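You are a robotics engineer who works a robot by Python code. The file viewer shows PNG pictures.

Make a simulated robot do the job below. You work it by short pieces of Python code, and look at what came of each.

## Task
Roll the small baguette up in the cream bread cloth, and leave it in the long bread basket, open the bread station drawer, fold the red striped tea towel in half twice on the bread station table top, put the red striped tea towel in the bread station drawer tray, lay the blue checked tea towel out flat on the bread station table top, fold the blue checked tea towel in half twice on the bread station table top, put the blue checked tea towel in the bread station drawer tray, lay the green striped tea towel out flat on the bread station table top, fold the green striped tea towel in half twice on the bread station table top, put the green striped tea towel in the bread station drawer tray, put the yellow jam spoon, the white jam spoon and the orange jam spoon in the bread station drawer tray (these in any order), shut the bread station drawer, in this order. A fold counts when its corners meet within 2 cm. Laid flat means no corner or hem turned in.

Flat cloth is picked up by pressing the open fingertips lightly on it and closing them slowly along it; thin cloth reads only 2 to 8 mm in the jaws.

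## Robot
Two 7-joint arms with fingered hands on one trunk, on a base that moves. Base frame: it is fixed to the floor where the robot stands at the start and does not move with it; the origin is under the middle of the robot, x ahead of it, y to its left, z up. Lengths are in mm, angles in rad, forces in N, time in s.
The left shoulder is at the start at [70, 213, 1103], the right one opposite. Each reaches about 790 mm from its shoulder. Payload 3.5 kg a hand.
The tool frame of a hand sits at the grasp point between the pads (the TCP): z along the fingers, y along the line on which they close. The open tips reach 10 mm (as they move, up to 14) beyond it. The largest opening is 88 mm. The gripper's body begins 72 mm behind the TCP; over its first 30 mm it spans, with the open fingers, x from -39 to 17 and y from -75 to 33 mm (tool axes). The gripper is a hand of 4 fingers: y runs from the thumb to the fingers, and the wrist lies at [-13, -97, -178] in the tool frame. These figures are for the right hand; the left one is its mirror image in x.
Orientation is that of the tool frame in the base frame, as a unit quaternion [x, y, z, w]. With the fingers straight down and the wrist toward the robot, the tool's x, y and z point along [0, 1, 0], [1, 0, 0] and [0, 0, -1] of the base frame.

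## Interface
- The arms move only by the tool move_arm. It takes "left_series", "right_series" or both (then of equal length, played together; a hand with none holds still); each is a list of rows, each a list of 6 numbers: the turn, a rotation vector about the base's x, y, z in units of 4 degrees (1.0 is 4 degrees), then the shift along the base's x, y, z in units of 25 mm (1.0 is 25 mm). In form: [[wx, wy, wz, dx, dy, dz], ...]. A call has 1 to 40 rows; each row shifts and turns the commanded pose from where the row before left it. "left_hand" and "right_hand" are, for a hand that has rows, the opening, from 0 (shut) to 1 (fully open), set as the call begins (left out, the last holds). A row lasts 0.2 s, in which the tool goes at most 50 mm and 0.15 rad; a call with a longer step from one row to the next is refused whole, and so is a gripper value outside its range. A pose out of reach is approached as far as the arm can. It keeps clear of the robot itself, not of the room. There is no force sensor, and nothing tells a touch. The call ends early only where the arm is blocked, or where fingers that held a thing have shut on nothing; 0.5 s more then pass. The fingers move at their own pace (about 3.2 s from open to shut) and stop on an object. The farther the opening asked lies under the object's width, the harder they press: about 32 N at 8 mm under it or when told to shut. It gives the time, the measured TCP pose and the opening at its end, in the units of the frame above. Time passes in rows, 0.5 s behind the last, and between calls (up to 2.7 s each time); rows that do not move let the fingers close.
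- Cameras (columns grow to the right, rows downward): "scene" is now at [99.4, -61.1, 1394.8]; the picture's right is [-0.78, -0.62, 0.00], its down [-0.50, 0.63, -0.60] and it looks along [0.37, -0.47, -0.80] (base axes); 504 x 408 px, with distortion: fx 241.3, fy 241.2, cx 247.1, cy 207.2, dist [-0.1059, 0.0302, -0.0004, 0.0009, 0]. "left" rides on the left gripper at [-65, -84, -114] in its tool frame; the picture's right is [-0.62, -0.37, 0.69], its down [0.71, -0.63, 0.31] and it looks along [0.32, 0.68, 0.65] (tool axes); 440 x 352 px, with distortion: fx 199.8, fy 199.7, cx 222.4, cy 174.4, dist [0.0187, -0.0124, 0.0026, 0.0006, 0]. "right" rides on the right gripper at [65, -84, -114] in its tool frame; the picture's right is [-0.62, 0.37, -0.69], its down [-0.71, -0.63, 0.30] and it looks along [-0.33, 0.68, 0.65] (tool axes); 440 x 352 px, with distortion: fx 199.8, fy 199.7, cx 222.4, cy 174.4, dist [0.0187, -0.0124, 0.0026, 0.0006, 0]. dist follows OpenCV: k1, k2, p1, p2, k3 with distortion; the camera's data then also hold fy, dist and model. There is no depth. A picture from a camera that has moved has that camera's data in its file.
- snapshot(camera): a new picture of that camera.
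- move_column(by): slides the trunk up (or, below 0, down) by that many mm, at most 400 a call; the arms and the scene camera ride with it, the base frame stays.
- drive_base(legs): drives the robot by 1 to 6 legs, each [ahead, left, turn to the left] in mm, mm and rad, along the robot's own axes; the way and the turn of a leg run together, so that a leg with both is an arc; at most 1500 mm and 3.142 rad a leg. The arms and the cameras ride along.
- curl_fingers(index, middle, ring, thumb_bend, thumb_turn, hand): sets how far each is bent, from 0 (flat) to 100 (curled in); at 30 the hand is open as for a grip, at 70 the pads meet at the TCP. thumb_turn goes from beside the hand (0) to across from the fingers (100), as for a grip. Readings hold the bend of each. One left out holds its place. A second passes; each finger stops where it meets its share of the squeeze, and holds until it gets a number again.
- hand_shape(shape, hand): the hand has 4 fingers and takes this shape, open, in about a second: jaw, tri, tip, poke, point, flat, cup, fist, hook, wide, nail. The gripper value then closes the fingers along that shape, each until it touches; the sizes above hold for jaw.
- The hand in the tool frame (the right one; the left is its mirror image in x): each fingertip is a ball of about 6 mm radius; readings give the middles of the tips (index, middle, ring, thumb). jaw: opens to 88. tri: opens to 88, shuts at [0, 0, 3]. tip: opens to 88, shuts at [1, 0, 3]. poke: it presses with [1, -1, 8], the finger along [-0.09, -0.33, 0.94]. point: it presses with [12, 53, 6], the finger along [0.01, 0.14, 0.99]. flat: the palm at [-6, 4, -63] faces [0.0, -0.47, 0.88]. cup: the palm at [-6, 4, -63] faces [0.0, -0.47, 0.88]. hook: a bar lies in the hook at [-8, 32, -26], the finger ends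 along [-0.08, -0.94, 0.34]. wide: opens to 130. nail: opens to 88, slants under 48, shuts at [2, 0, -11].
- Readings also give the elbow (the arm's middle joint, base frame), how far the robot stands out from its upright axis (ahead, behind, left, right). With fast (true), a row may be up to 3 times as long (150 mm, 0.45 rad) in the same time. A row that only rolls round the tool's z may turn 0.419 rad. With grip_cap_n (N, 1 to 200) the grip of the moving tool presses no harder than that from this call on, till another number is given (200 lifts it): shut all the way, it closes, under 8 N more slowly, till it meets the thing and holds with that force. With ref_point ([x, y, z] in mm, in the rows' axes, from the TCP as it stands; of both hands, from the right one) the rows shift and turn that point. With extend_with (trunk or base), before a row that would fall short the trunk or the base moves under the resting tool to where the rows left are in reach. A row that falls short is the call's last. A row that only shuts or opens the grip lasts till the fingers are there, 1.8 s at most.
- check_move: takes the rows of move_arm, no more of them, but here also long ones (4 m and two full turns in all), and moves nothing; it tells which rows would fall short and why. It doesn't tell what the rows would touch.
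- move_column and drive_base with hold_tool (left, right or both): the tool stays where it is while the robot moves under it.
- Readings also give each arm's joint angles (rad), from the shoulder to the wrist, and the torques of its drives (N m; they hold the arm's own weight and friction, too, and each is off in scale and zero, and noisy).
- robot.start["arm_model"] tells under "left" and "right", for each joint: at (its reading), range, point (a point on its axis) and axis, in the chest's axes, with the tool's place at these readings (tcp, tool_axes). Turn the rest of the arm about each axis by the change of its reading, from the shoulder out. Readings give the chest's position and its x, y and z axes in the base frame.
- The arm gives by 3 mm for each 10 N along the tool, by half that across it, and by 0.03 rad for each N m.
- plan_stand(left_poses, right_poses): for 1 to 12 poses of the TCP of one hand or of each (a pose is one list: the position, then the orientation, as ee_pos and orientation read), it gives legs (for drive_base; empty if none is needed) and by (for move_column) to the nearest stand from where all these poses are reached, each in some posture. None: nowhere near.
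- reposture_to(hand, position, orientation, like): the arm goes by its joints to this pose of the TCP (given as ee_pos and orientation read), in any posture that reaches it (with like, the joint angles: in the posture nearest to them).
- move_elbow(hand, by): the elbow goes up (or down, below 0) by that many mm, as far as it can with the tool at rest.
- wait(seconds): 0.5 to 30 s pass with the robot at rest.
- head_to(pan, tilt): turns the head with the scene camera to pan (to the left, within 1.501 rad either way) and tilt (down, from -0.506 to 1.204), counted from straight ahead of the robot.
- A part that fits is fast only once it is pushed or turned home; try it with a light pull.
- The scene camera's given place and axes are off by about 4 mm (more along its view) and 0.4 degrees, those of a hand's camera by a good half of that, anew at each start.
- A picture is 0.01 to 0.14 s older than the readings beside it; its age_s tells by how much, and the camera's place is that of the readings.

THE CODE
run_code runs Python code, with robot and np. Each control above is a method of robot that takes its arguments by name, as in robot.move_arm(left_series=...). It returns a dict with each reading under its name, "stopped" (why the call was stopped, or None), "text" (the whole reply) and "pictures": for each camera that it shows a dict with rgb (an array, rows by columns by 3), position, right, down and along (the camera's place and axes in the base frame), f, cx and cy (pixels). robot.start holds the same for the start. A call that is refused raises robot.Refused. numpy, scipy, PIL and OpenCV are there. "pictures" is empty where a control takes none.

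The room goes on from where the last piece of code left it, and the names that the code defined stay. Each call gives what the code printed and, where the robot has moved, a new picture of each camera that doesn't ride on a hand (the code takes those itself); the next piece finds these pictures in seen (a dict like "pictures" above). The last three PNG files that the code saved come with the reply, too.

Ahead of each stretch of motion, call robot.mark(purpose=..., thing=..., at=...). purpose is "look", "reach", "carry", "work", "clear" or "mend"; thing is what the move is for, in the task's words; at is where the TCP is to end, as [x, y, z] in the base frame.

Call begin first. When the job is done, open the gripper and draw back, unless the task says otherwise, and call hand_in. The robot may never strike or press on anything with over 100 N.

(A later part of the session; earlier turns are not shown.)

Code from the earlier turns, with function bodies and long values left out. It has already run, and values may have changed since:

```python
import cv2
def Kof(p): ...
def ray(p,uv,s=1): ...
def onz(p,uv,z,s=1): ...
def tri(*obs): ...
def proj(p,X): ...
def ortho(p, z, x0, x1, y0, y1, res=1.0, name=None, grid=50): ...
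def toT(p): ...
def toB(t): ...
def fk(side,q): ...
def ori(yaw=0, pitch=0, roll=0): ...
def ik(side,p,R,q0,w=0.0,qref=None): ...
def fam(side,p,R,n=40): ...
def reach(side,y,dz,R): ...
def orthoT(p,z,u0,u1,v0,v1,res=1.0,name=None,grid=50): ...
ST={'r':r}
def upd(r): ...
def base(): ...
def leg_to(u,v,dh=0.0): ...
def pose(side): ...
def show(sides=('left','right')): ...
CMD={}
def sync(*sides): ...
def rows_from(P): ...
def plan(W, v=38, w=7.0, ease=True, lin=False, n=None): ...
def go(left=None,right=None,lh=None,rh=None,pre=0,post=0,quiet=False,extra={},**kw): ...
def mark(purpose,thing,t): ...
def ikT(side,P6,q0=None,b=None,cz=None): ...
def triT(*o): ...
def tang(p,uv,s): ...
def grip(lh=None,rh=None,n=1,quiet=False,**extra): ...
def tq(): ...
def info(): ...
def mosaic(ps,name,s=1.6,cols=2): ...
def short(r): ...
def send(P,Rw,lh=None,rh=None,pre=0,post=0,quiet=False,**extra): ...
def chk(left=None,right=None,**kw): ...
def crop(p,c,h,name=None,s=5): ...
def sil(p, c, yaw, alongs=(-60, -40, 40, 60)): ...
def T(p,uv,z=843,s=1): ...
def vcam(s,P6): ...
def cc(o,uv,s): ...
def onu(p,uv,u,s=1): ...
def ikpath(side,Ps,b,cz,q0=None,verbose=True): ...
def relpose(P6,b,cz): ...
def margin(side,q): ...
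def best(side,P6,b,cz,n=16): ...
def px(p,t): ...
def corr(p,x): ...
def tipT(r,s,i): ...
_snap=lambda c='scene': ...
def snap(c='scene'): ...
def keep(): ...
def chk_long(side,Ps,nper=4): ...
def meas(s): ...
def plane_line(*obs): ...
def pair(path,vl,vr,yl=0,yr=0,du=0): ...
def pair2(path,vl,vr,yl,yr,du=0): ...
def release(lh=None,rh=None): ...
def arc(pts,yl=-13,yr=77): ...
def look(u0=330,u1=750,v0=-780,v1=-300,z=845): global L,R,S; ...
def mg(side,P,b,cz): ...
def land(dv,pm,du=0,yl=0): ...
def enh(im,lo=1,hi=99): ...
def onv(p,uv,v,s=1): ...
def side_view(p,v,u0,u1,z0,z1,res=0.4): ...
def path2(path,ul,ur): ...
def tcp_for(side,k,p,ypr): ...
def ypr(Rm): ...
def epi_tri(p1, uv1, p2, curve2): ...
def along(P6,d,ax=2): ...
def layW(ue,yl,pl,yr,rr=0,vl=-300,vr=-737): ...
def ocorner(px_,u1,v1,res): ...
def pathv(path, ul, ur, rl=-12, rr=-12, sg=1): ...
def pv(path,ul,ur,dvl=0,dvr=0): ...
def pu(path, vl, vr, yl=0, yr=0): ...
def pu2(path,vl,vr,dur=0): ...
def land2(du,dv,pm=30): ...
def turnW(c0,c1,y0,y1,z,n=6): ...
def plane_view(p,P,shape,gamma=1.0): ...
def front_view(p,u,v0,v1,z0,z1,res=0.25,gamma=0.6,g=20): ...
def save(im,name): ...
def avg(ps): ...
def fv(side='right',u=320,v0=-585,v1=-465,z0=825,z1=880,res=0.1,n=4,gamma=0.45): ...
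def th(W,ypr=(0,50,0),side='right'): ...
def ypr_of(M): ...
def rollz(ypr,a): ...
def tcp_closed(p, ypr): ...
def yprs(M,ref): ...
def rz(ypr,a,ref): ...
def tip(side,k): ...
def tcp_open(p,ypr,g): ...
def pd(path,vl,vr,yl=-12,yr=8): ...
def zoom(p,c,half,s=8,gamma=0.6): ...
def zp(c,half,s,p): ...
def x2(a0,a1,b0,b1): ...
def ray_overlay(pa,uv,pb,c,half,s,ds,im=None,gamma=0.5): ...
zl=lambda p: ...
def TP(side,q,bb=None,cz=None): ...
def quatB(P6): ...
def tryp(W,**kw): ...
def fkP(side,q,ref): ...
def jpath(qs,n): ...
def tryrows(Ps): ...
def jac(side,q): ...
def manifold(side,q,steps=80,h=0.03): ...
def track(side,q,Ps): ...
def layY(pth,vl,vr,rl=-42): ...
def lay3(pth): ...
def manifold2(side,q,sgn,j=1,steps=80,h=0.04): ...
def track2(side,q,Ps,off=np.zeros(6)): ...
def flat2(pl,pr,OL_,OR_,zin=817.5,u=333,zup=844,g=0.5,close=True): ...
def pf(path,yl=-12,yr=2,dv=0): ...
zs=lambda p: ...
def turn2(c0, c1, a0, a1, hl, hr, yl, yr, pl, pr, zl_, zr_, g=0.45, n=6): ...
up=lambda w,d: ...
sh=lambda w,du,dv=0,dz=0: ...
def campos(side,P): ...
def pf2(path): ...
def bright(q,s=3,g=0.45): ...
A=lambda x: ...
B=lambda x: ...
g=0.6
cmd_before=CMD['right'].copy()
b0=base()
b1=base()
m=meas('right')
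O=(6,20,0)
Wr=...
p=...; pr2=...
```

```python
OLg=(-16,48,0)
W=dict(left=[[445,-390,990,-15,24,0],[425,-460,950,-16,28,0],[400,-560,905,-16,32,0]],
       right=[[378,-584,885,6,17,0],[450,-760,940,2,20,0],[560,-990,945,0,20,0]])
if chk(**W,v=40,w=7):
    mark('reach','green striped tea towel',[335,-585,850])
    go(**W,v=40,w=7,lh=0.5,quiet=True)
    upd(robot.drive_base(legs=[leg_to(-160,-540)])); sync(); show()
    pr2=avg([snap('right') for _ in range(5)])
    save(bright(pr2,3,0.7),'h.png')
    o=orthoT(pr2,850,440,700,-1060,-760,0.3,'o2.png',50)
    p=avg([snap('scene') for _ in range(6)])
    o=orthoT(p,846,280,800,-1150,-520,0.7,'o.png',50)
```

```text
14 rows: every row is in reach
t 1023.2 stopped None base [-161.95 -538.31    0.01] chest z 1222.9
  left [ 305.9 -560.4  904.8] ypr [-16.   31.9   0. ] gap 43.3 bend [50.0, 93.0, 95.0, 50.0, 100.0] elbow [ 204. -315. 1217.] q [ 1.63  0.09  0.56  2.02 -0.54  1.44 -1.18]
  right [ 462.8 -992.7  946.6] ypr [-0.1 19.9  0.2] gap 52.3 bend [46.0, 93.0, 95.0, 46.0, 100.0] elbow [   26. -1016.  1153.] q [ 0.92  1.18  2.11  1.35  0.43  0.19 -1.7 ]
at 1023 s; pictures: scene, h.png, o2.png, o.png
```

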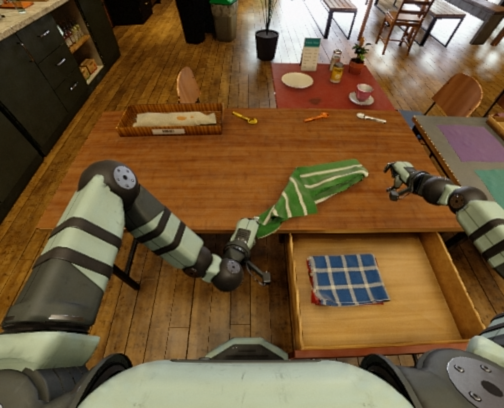

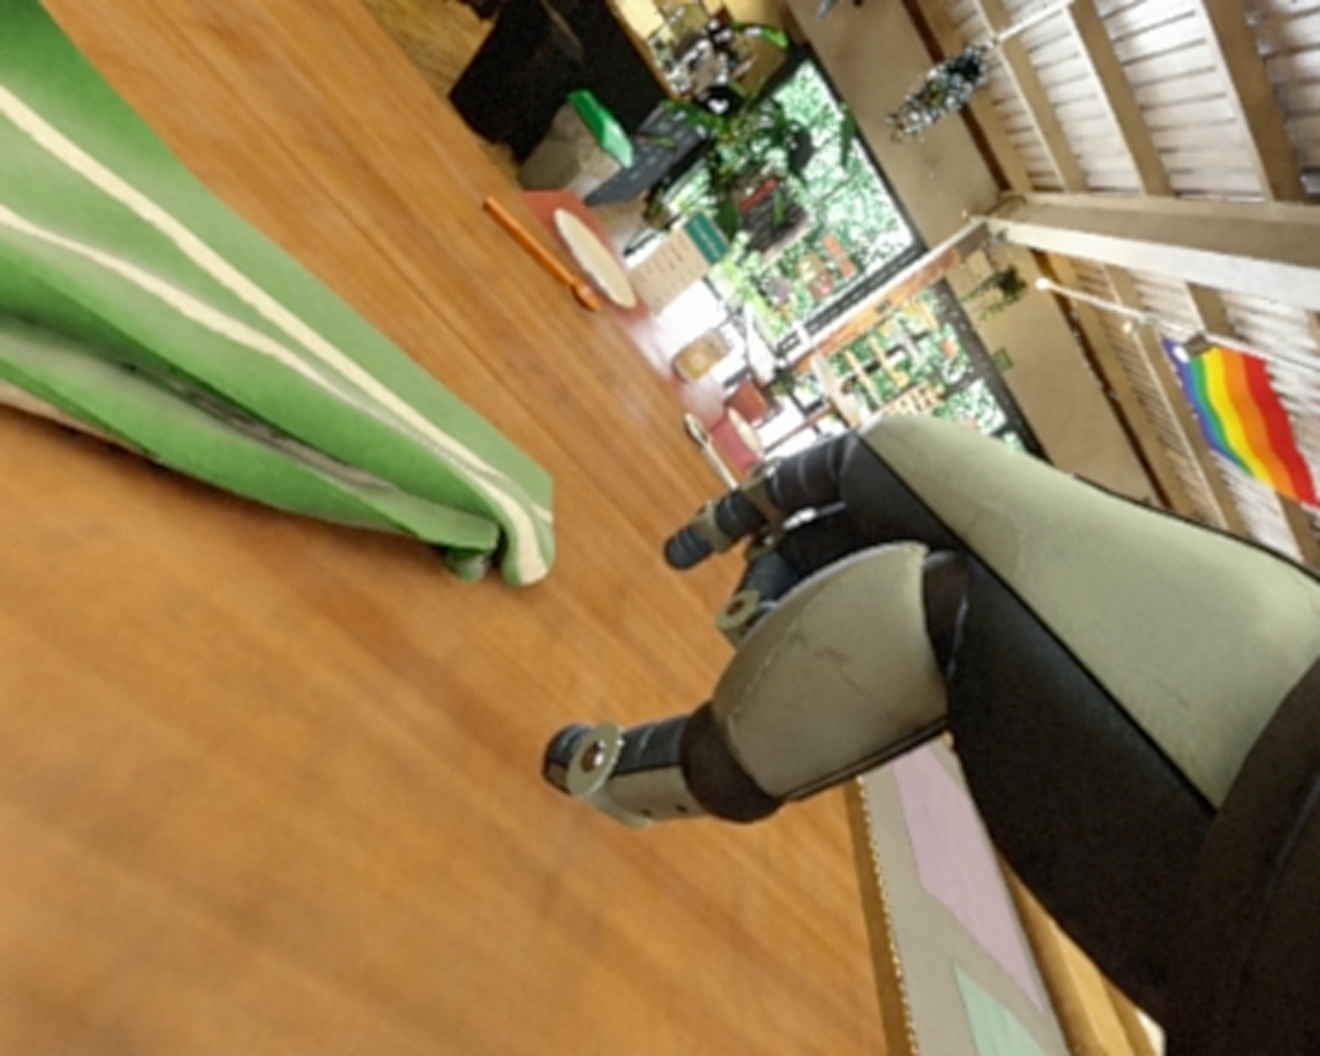

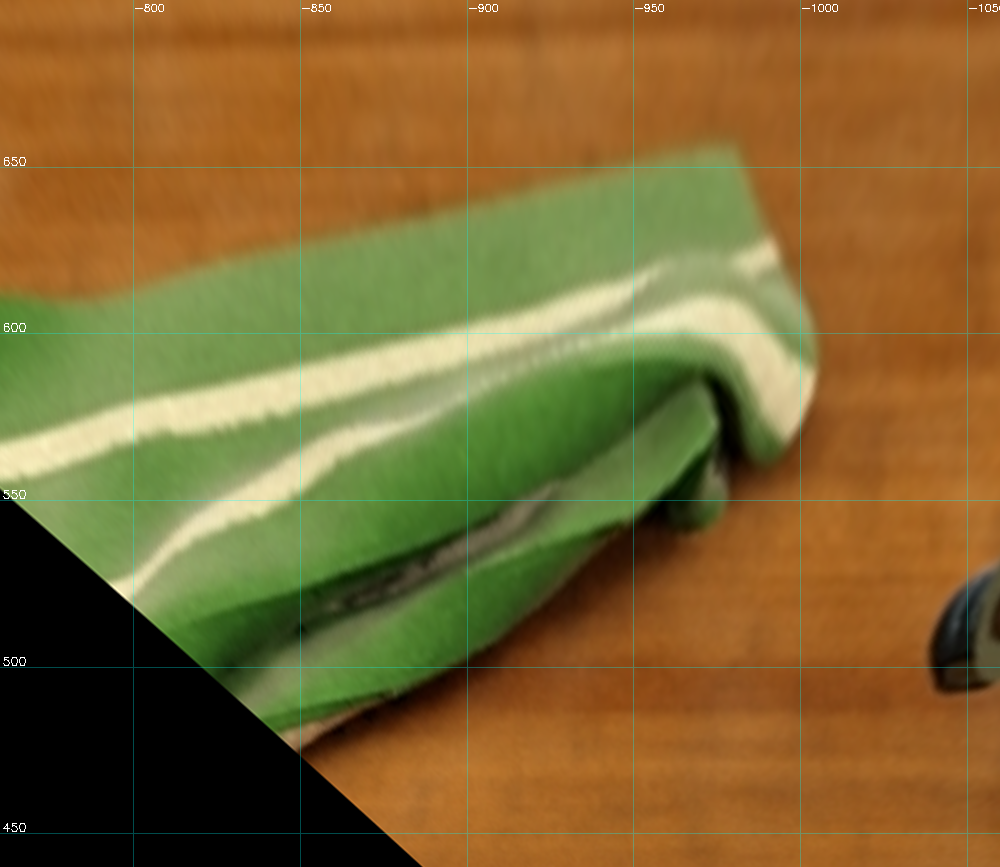

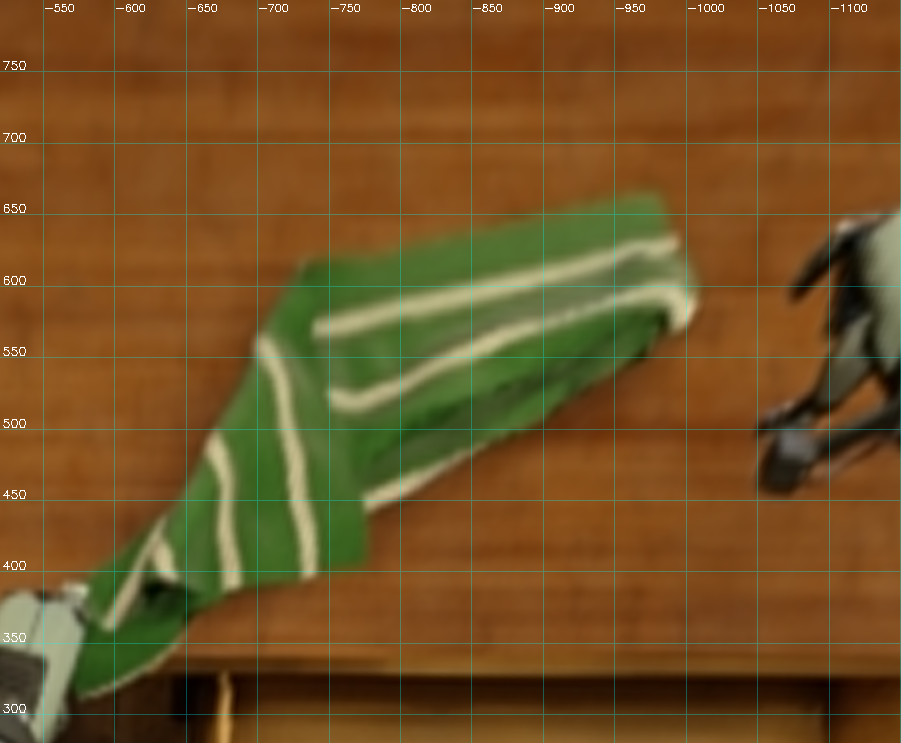

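```python
vA=-587
pre=[tcp_open([288,vA+3,850],(-16,42,0),.5),tcp_open([298,vA,815],OLg,.5)]
Wl=[tcp_open([u,vA,z],OLg,.5) for u,z in [(318,813),(334,815),(333,830),(333,844)]]
if chk(left=pre+Wl,v=14,w=6):
    go(left=pre,v=16,w=6)
    pl2=avg([snap('left') for _ in range(5)])
    save(bright(pl2,2,0.55),'h.png')
    save(front_view(pl2,320,-660,-540,800,880,res=0.15,gamma=0.5),'f.png')
    print(tip('left',3),tip('left',0))
```

```text
12 rows: every row is in reach
t 1024.9 stopped None base [-161.84 -538.39    0.01] chest z 1222.9
  left [ 313.4 -591.6  837. ] ypr [-15.9  48.2  -0.2] gap 43.3 bend [50.0, 93.0, 95.0, 50.0, 100.0] elbow [ 175. -435. 1152.] q [ 1.41 -0.36  0.16  1.59 -0.59  1.69 -0.79]
   err left [-0.8  0.1 -0.5  0.1  0.2 -0.2]
[ 297.52 -586.76  813.62] [ 332.55 -597.75  854.99]
at 1025 s; pictures: scene, h.png, f.png
```

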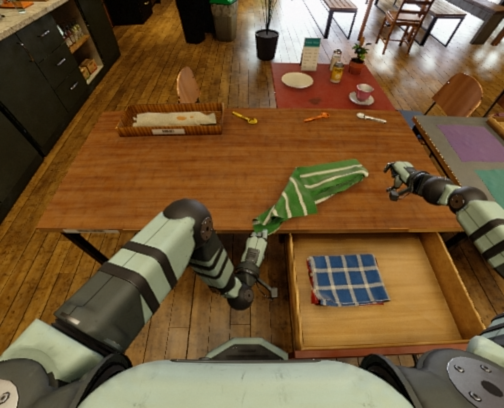

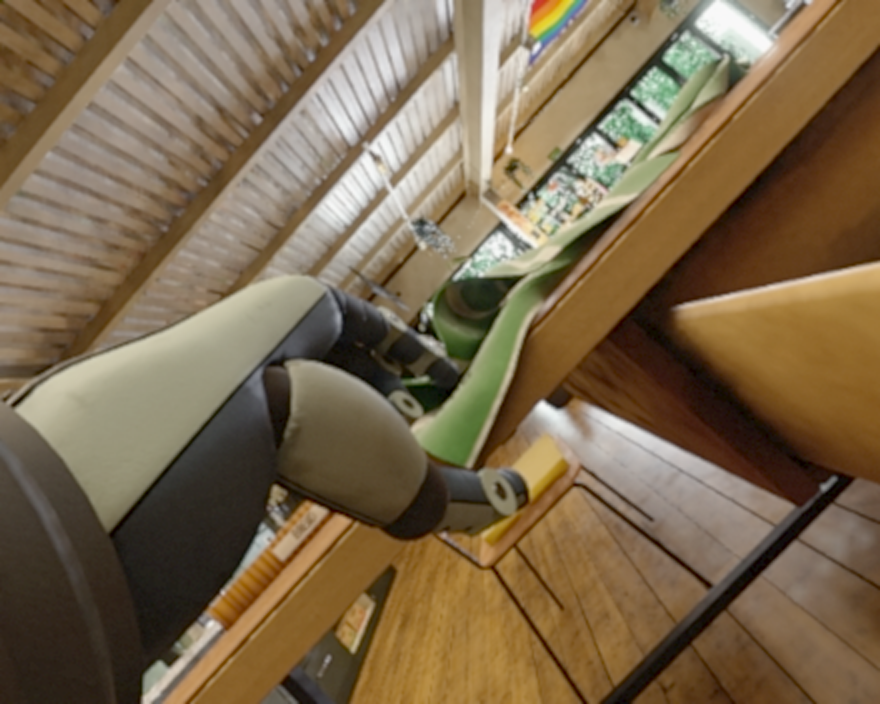

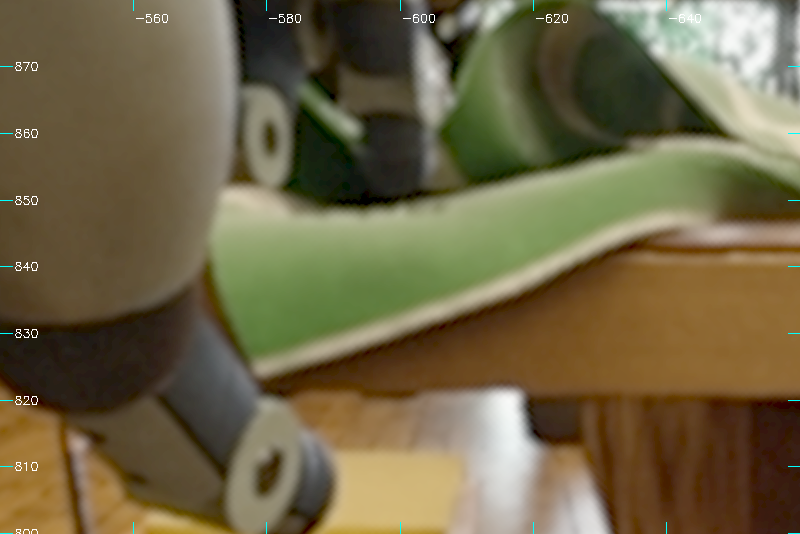

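```python
OLg=(-16,52,0); g=0.7; vA=-586
Wl=[tcp_open([u,vA,z],OLg,g) for u,z in [(303,811),(322,811),(335,814),(333,828),(333,843)]]
if chk(left=Wl,v=8,w=4):
    go(left=Wl[:1],lh=g,n=3,quiet=True)
    go(left=Wl[1:],v=8,quiet=True)
    pl2=avg([snap('left') for _ in range(5)])
    print(tip('left',3),tip('left',0))
    a=zoom(pl2,(255,230),60,7,0.55)
    o=orthoT(pl2,851,295,375,-630,-550,0.0952,None,10)
    save(np.hstack([a,cv2.resize(o,(840,840))]),'z.png')
```

```text
10 rows: every row is in reach
[ 333.49 -586.21  842.81] [ 376.34 -598.03  898.44]
at 1028 s; pictures: scene, z.png
```

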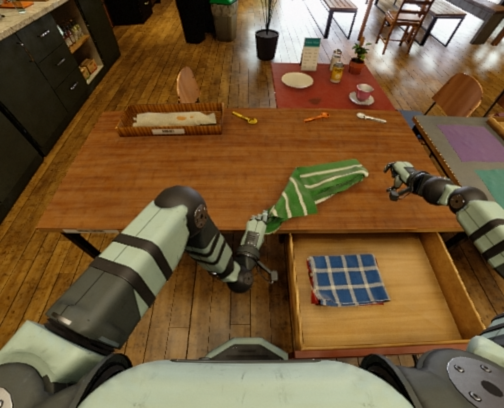

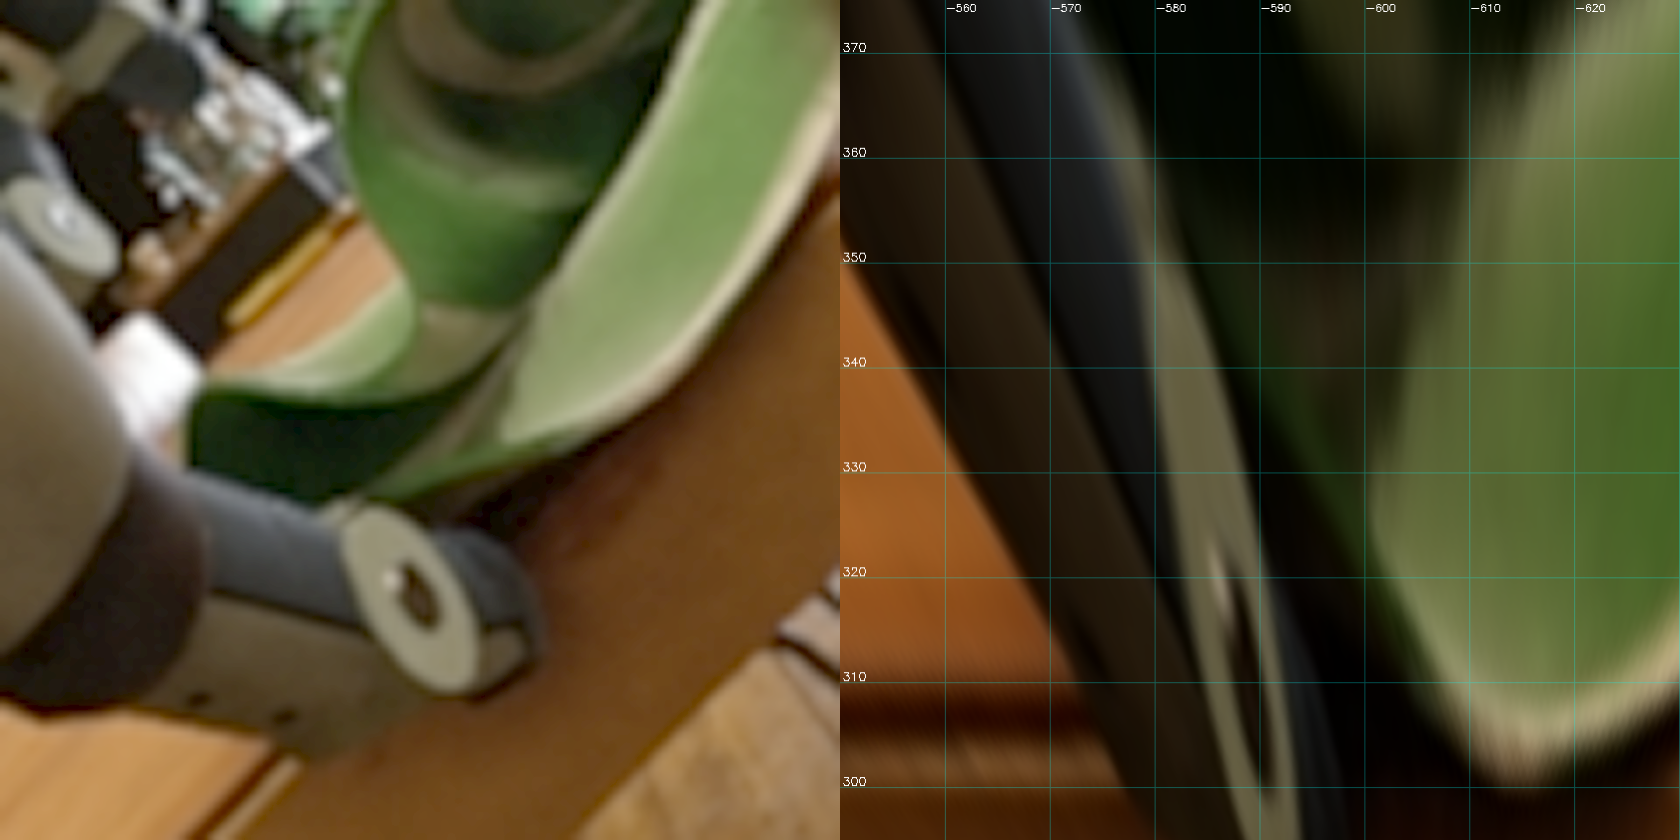

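```python
OLg=(-16,56,0)
C=tcp_closed([332,vA,846],OLg)
if chk(left=[C],n=11):
    go(left=[C],lh=0,n=11,post=4,extra=dict(grip_cap_n=9))
    print(tip('left',3),tip('left',0),ST['r']['left_fingertips'])
    pl2=avg([snap('left') for _ in range(5)])
    save(zoom(pl2,(250,210),60,7,0.55),'z.png')
```

```text
11 rows: every row is in reach
t 1031.7 stopped None base [-161.84 -538.39    0.01] chest z 1223.0
  left [ 332.  -585.8  853. ] ypr [-15.9  56.   -0.4] gap 0.0 bend [68.0, 95.0, 97.0, 70.0, 100.0] elbow [ 169. -448. 1150.] q [ 1.4  -0.42  0.06  1.52 -0.57  1.78 -0.69]
   err left [-0.2  0.3  0.5  0.1 -0.  -0.4]
[ 331.34 -584.39  844.88] [ 336.6  -587.76  853.39] [[-0.6, 3.1, 3.9], [7.5, -2.6, -42.8], [20.5, -6.1, -49.1], [1.2, -7.3, 3.7]]
at 1032 s; pictures: scene, z.png
```

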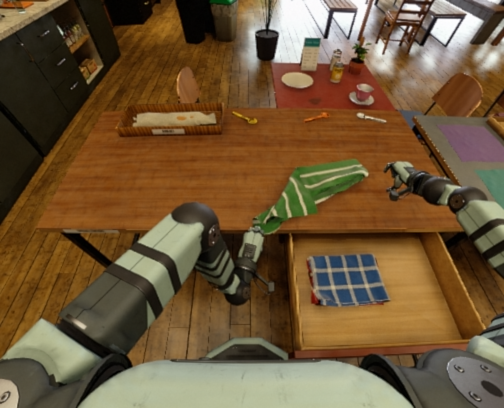

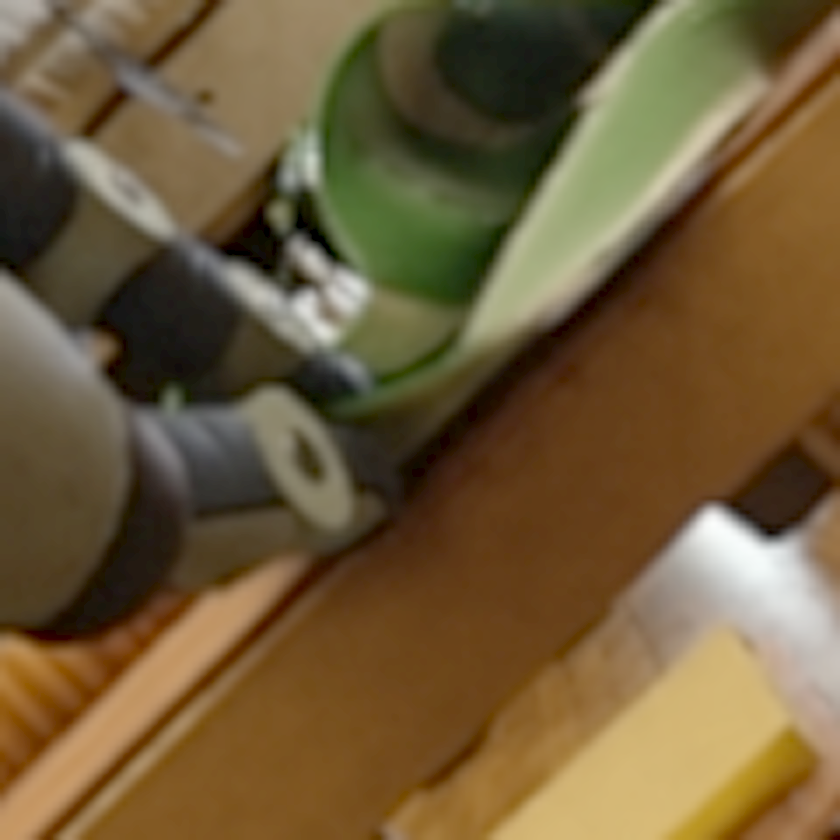

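```python
Wl=[[345,-585,895,-16,54,0],[380,-570,1040,-22,55,0],[400,-530,1240,-30,66,0],[400,-490,1460,-35,82,0]]
Wr=[[455,-990,950,0,22,0],[430,-975,965,5,26,0],[380,-940,990,10,32,0],[330,-900,1010,15,40,0]]
if chk(left=Wl,right=Wr,v=35,w=6):
    mark('work','green striped tea towel',Wl[-1])
    go(left=Wl,right=Wr,v=32,w=6,post=3)
    upd(robot.head_to(pan=0.0,tilt=0.6))
    print(ST['r']['left_fingertips'])
    p=avg([snap('scene') for _ in range(6)])
    save(cv2.resize(p['rgb'],None,fx=2.5,fy=2.5,interpolation=cv2.INTER_CUBIC),'s.png')
    pl2=avg([snap('left') for _ in range(4)]); pr2=avg([snap('right') for _ in range(4)])
    save(np.hstack([bright(pl2,2,0.6),bright(pr2,2,0.6)]),'h.png')
```

```text
19 rows: left hand would fall short: row 8 (row 8: the arm would meet the robot's body; short by 16.0 mm and 0.017 rad; another posture of the arm reaches the last pose; with extend_with the robot looks for a place from which the rows are in reach)
at 1032 s; pictures: scene
```

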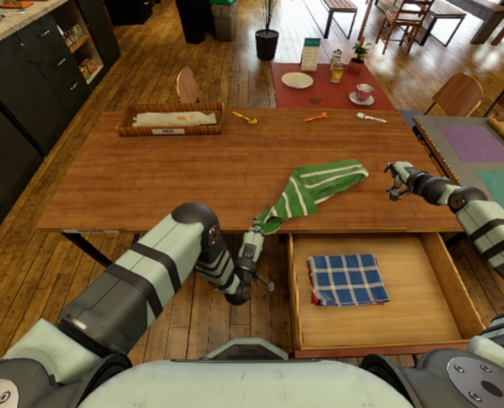

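```python
cands=[[[350,-575,895,-22,46,0],[400,-530,1020,-30,40,0],[420,-490,1230,-35,58,0],[410,-470,1460,-35,82,0]],
[[350,-570,895,-25,44,0],[410,-500,1000,-35,36,0],[430,-460,1200,-40,55,0],[410,-470,1460,-40,82,0]],
[[355,-570,895,-30,42,0],[430,-500,1000,-45,32,0],[440,-460,1200,-50,55,0],[410,-470,1460,-50,82,0]]]
for Wl in cands:
    ok=chk(left=Wl,right=Wr,v=35,w=6)
    if ok: break
print(ok,Wl)
```

```text
20 rows: every row is in reach
True [[350, -575, 895, -22, 46, 0], [400, -530, 1020, -30, 40, 0], [420, -490, 1230, -35, 58, 0], [410, -470, 1460, -35, 82, 0]]
at 1032 s; pictures: scene
```

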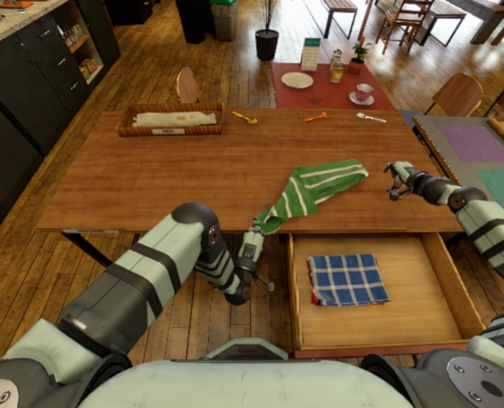

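```python
mark('work','green striped tea towel',Wl[-1])
go(left=Wl,right=Wr,v=30,w=6,post=3)
upd(robot.head_to(pan=0.0,tilt=0.6))
print(ST['r']['left_fingertips'])
p=avg([snap('scene') for _ in range(6)])
save(cv2.resize(p['rgb'],None,fx=2.5,fy=2.5,interpolation=cv2.INTER_CUBIC),'s.png')
pl2=avg([snap('left') for _ in range(4)]); pr2=avg([snap('right') for _ in range(4)])
save(np.hstack([bright(pl2,2,0.6),bright(pr2,2,0.6)]),'h.png')
```

```text
t 1037.7 stopped None base [-161.84 -538.39    0.01] chest z 1222.4
  left [ 409.6 -470.7 1460.6] ypr [-33.9  82.1  -1.1] gap 0.0 bend [70.0, 100.0, 100.0, 70.0, 100.0] elbow [  21. -282. 1493.] q [ 2.85  0.15  0.01  1.83 -1.01  0.8  -0.64]
  right [ 329.7 -899.7 1010.4] ypr [15.1 40.1 -0.3] gap 52.3 bend [46.0, 93.0, 95.0, 46.0, 100.0] elbow [  -86. -1049.  1231.] q [ 0.62  1.68  1.87  2.09 -0.42  0.14 -1.77]
   err left [-0.4 -0.7  0.6  1.1  0.1 -1.1]
   err right [-0.3  0.3  0.4  0.1  0.1 -0.3]
[[-2.0, 1.8, 2.1], [6.1, -1.9, -48.8], [21.3, -2.9, -54.5], [2.6, -4.4, 3.2]]
at 1045 s; pictures: scene, s.png, h.png
```

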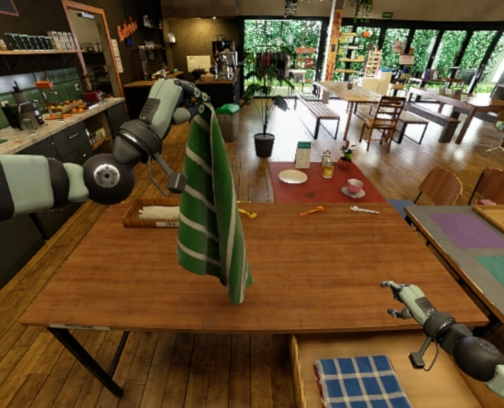

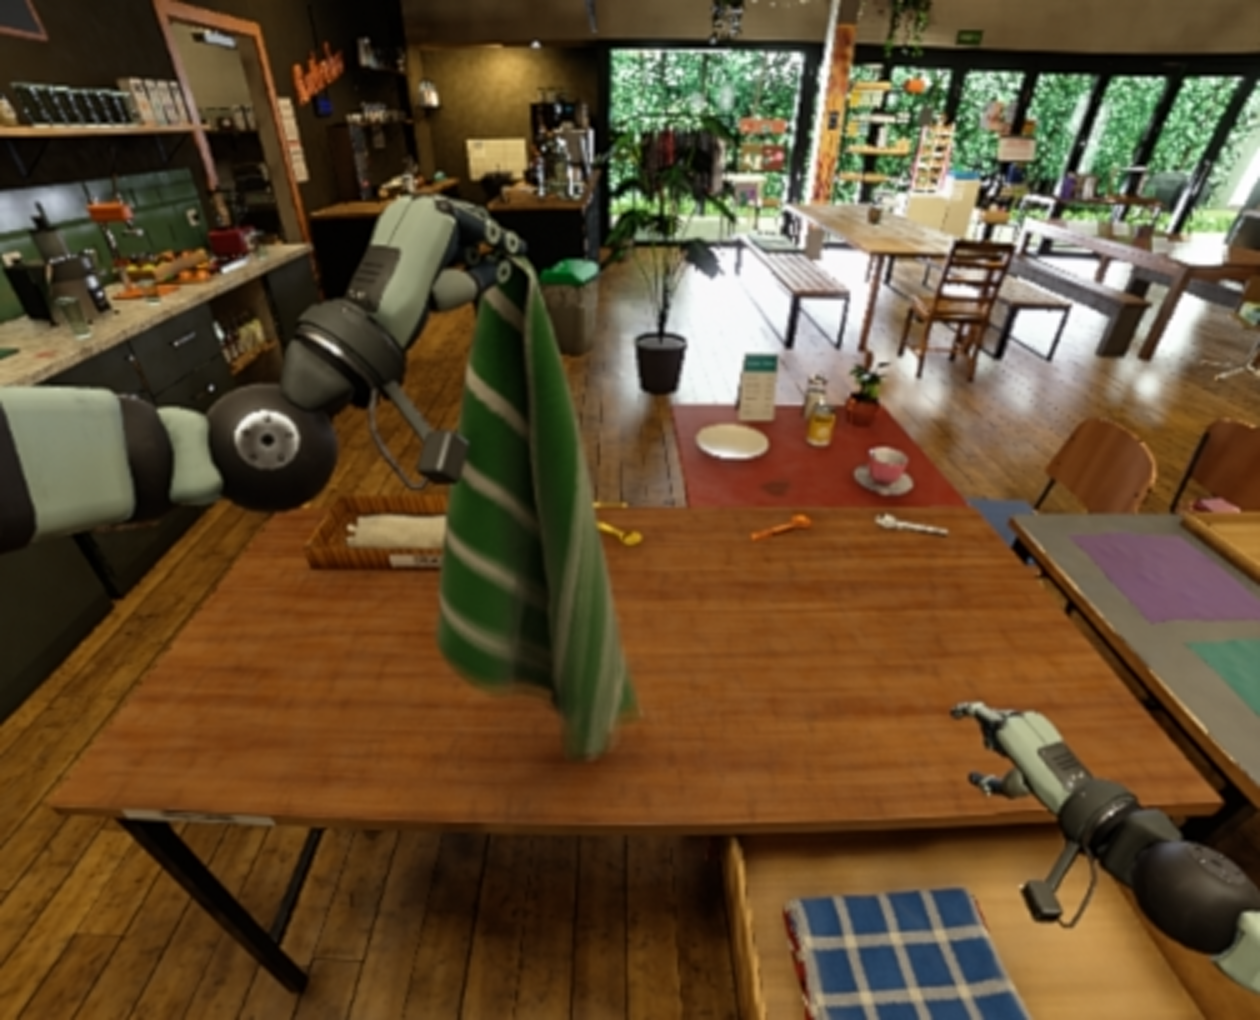

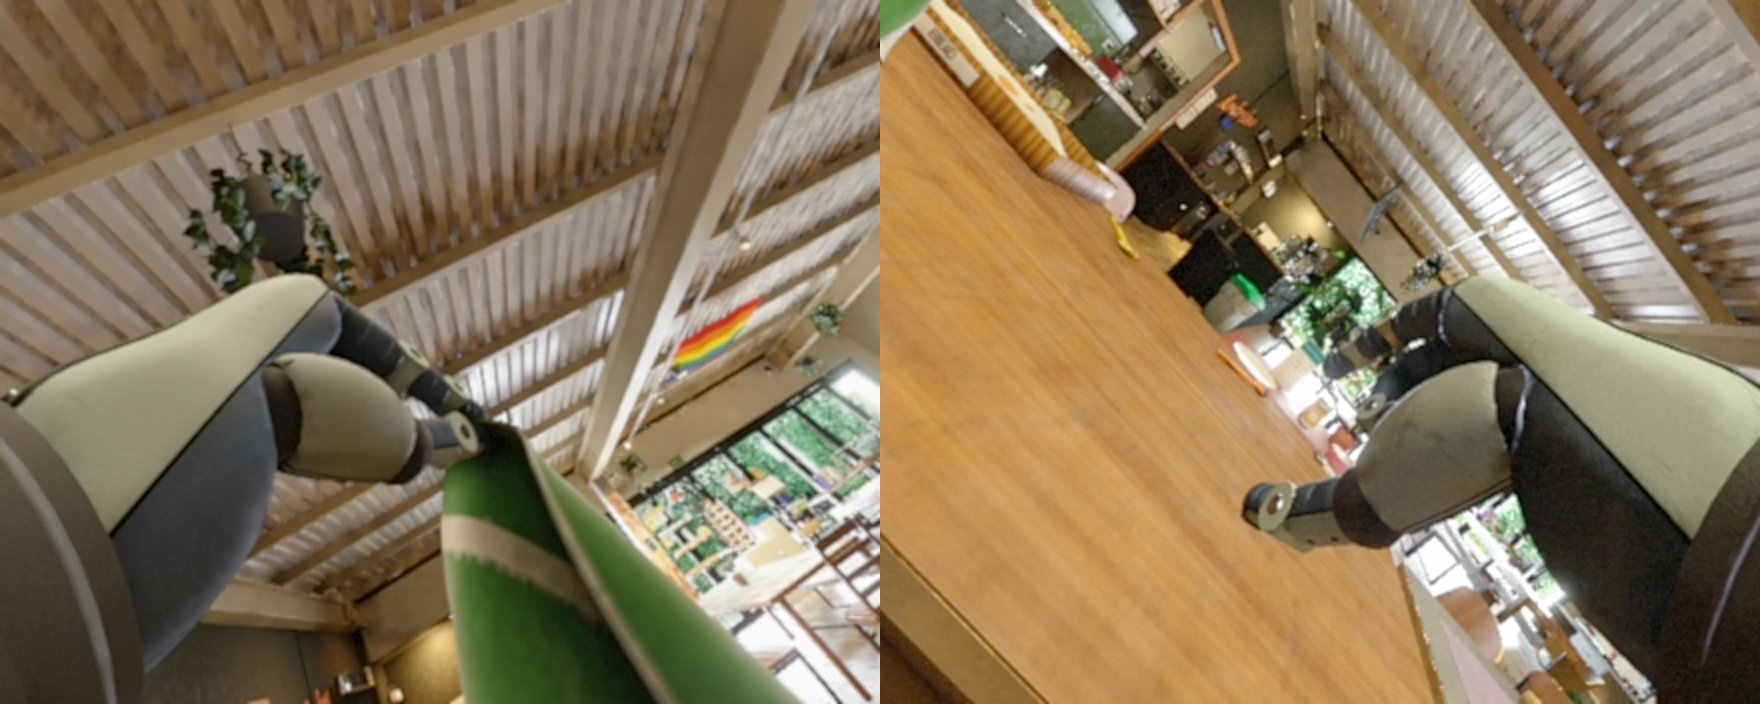

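```python
ps=[snap('scene') for _ in range(6)]
p=avg(ps)
save(np.hstack([zoom(p,(215,255),55,8,0.5),zoom(p,(210,150),55,8,0.5)]),'z.png')
print([float(np.abs(ps[0]['rgb'][200:310,170:260].astype(float)-q['rgb'][200:310,170:260]).mean()) for q in ps], ST['r']['time_s'])
```

```text
[0.0, 0.694949494949495, 0.7101346801346802, 0.6881144781144781, 0.6971043771043771, 0.6977104377104377] 1039.3
at 1045 s; pictures: z.png
```

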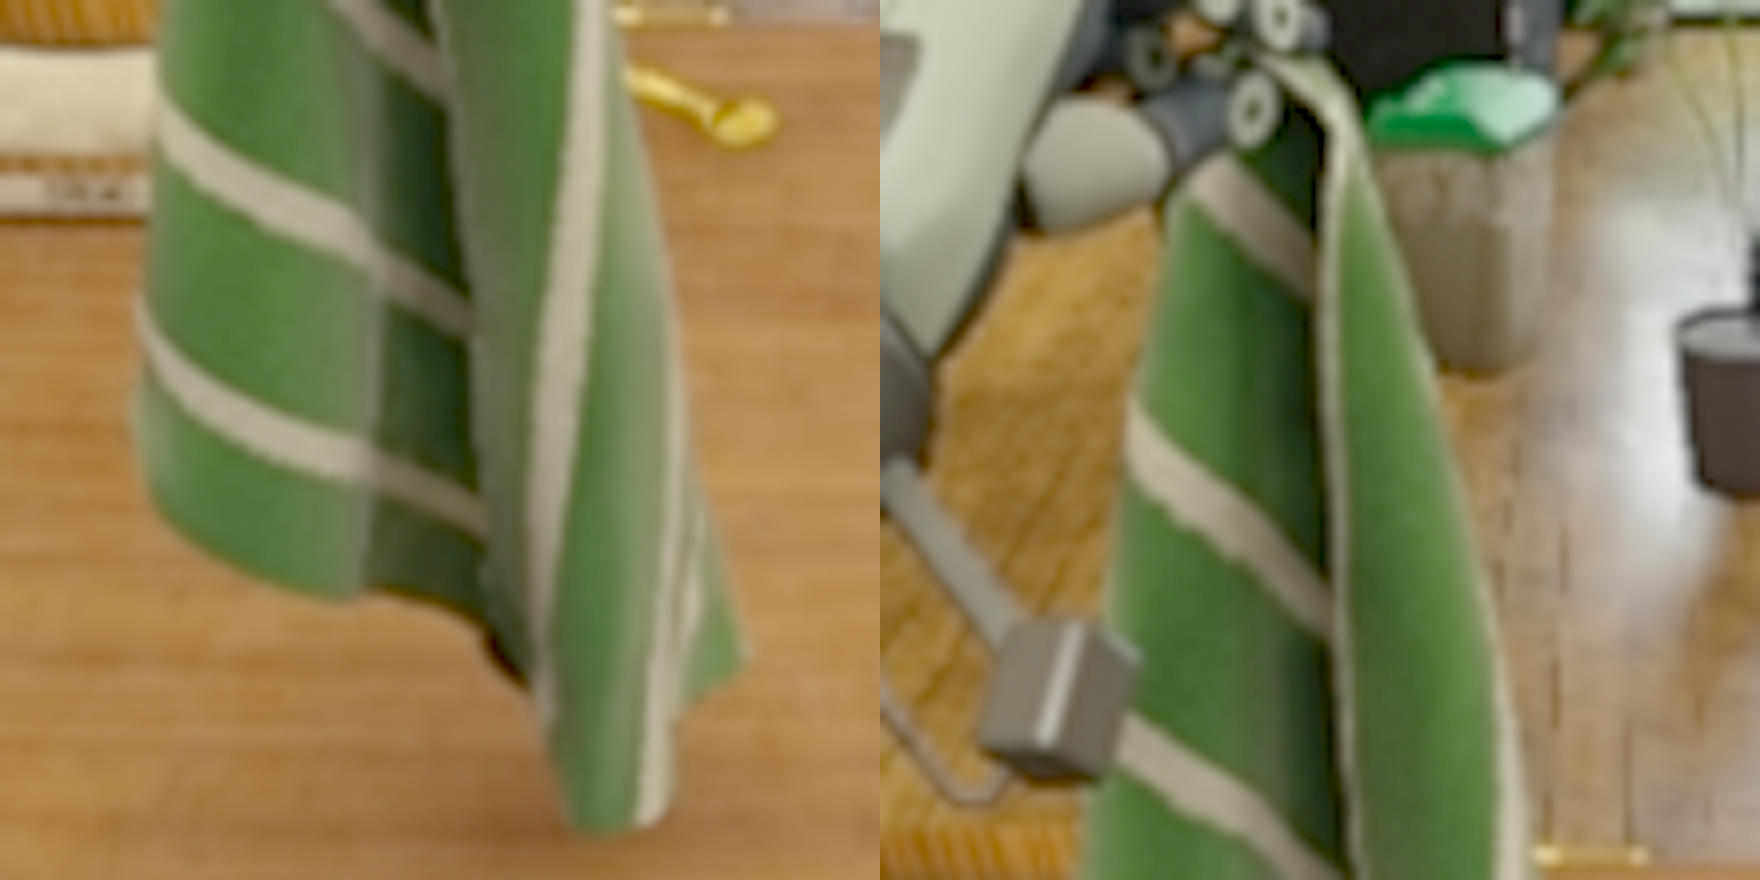

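```python
for yl_,yr_,pr_ in [(15,35,70),(10,35,62),(5,40,55)]:
    Wl=[[410,-460,1465,-12,82,0],[410,-440,1470,yl_,82,0]]
    Wr=[[320,-770,985,25,52,0],[320,-630,955,yr_,pr_,0]]
    ok=chk(left=Wl,right=Wr,v=25,w=4)
    if ok: break
if ok:
    mark('reach','green striped tea towel',Wr[-1])
    go(left=Wl,right=Wr,v=25,w=4,post=2)
    print(ST['r']['left_fingertips'])
```

```text
14 rows: every row is in reach
t 1048.3 stopped None base [-161.85 -538.3     0.01] chest z 1223.4
  left [ 408.5 -441.7 1470.9] ypr [15.  82.2  0. ] gap 0.0 bend [70.0, 100.0, 100.0, 70.0, 100.0] elbow [  19. -368. 1495.] q [ 2.83 -0.08  0.76  1.78  1.37  0.85  0.51]
  right [ 319.1 -631.   956.2] ypr [34.9 70.   0. ] gap 52.3 bend [46.0, 93.0, 95.0, 46.0, 100.0] elbow [   3. -956. 1029.] q [ 0.42  0.85  1.76  1.86 -0.87 -0.21 -2.39]
   err left [-1.5 -1.7  0.9 -0.   0.2  0. ]
   err right [-0.9 -1.   1.2 -0.1  0.   0. ]
[[-2.0, 1.8, 2.1], [6.1, -1.9, -48.8], [21.3, -2.9, -54.5], [3.6, -4.0, 1.0]]
at 1049 s; pictures: scene
```

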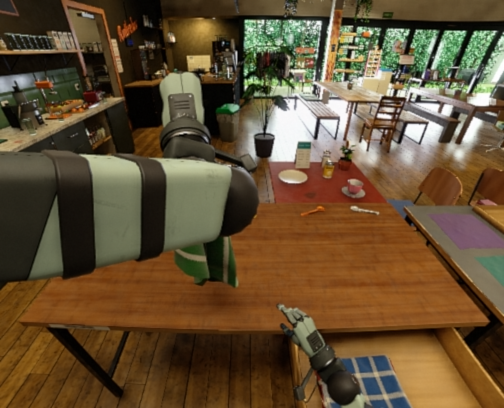

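```python
p=avg([snap('scene') for _ in range(5)]); pr2=avg([snap('right') for _ in range(5)])
save(np.hstack([zoom(p,(205,255),55,8,0.5),zoom(p,(200,150),55,8,0.5)]),'z.png')
save(bright(pr2,3,0.5),'h.png')
```

```text
at 1055 s; pictures: z.png, h.png
```

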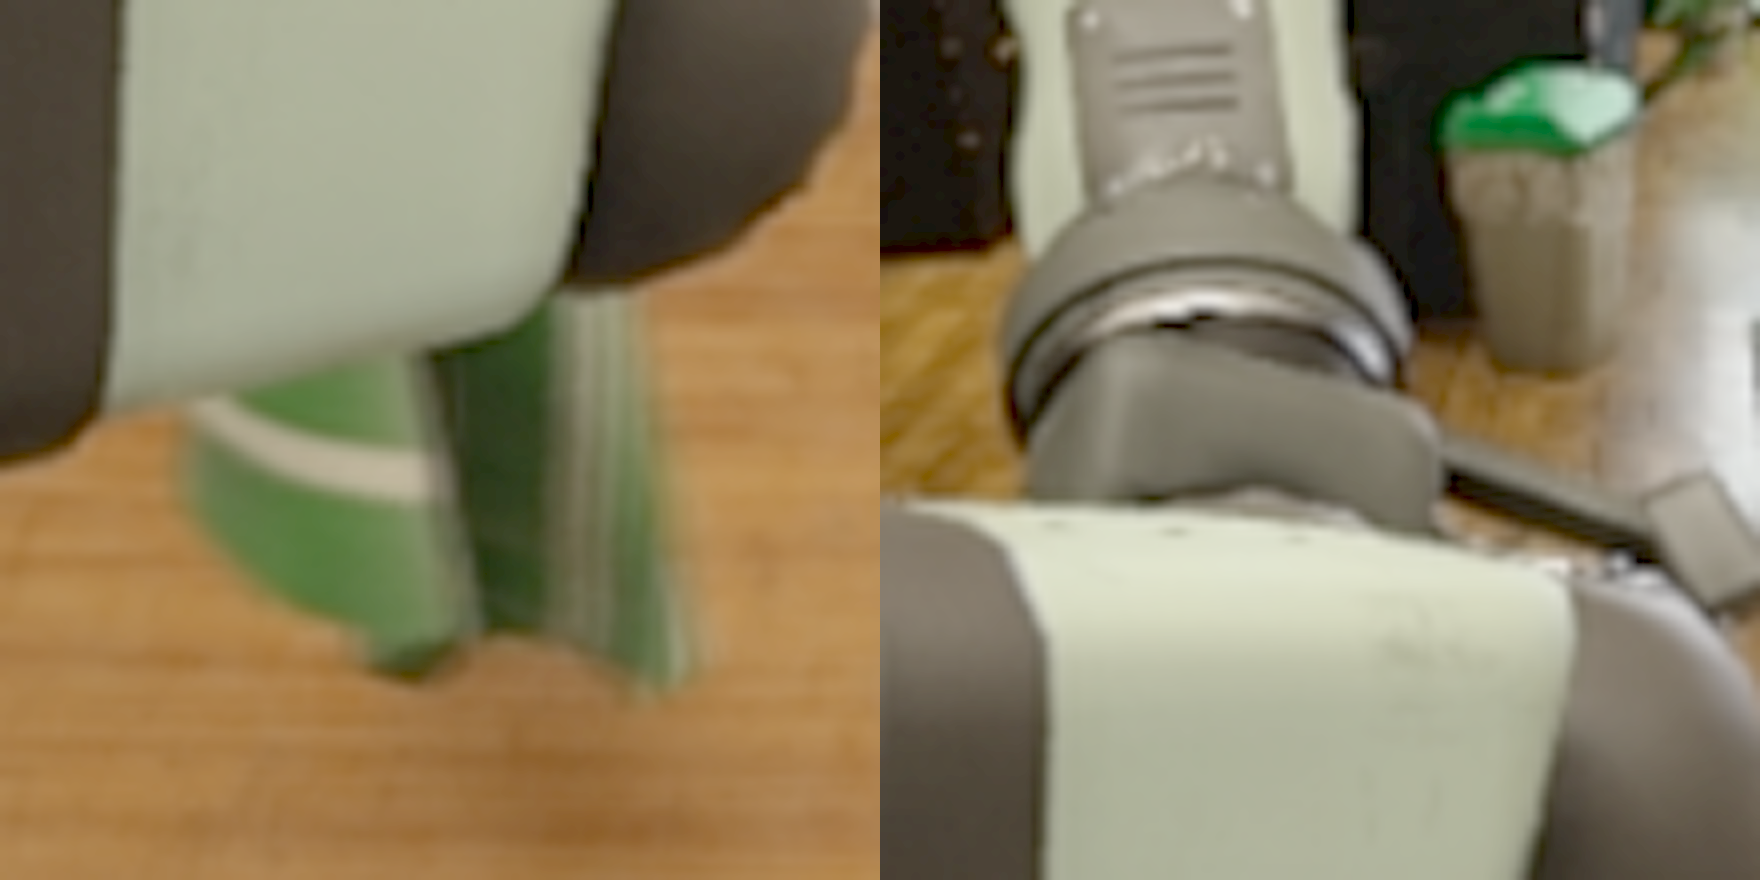

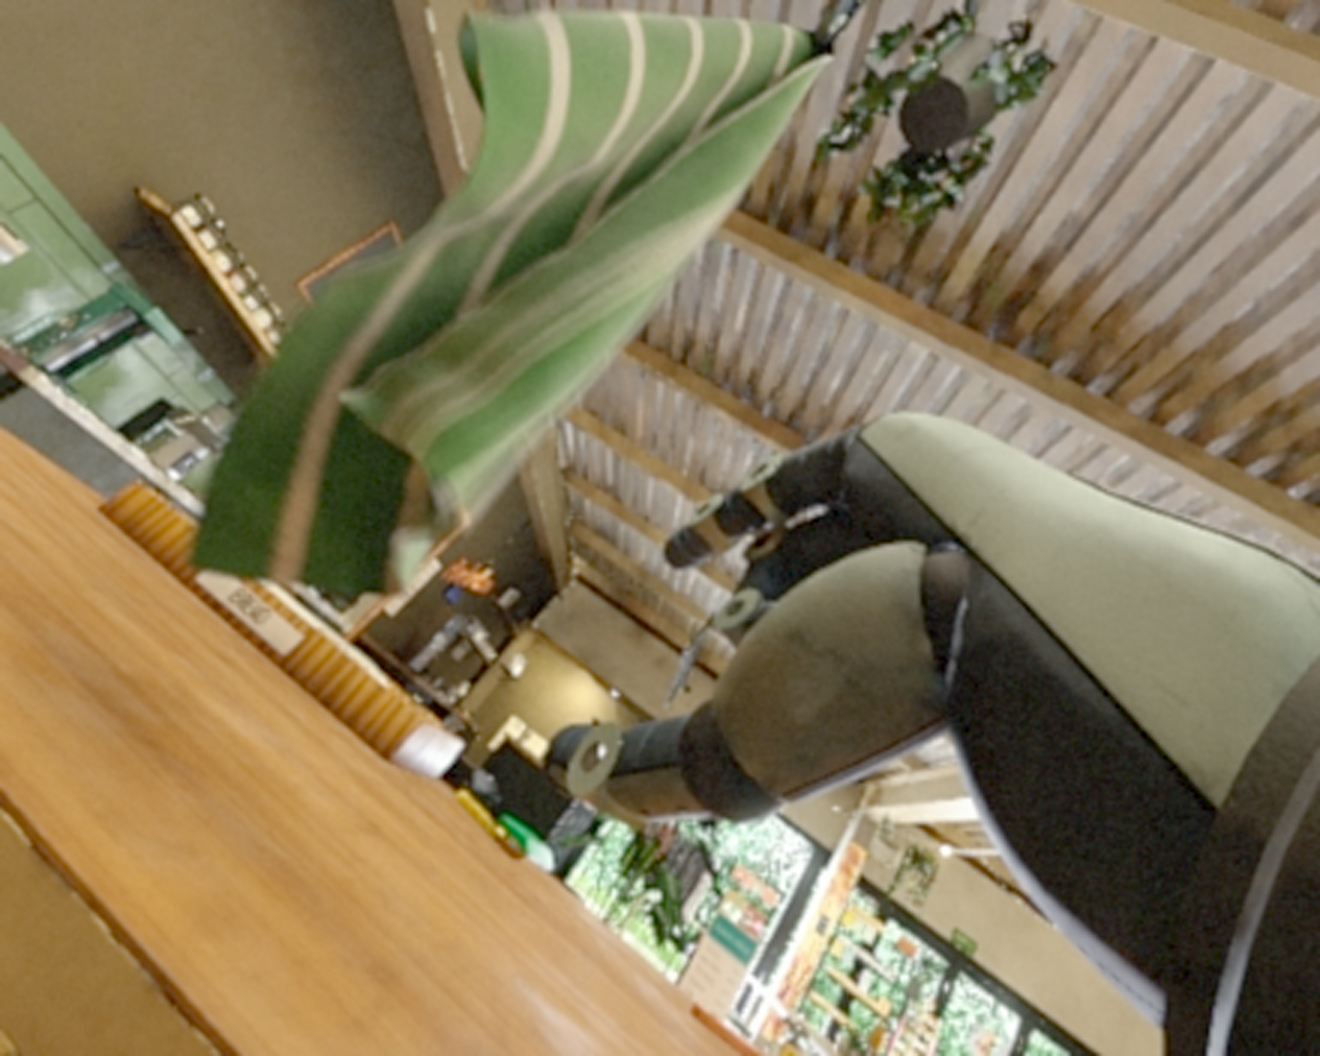

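```python
prs=[snap('right') for _ in range(5)]; pr2=avg(prs); p=avg([snap('scene') for _ in range(5)])
print([float(np.abs(prs[0]['rgb'][60:200,60:200].astype(float)-q['rgb'][60:200,60:200]).mean()) for q in prs])
save(np.hstack([zoom(p,(207,262),35,12,0.45),zoom(pr2,(130,135),70,6,0.5)]),'z.png')
save(bright(pr2,3,0.5),'h.png')
```

```text
[0.0, 3.6346768707482995, 2.7035374149659863, 2.6592517006802723, 2.656904761904762]
at 1056 s; pictures: z.png, h.png
```

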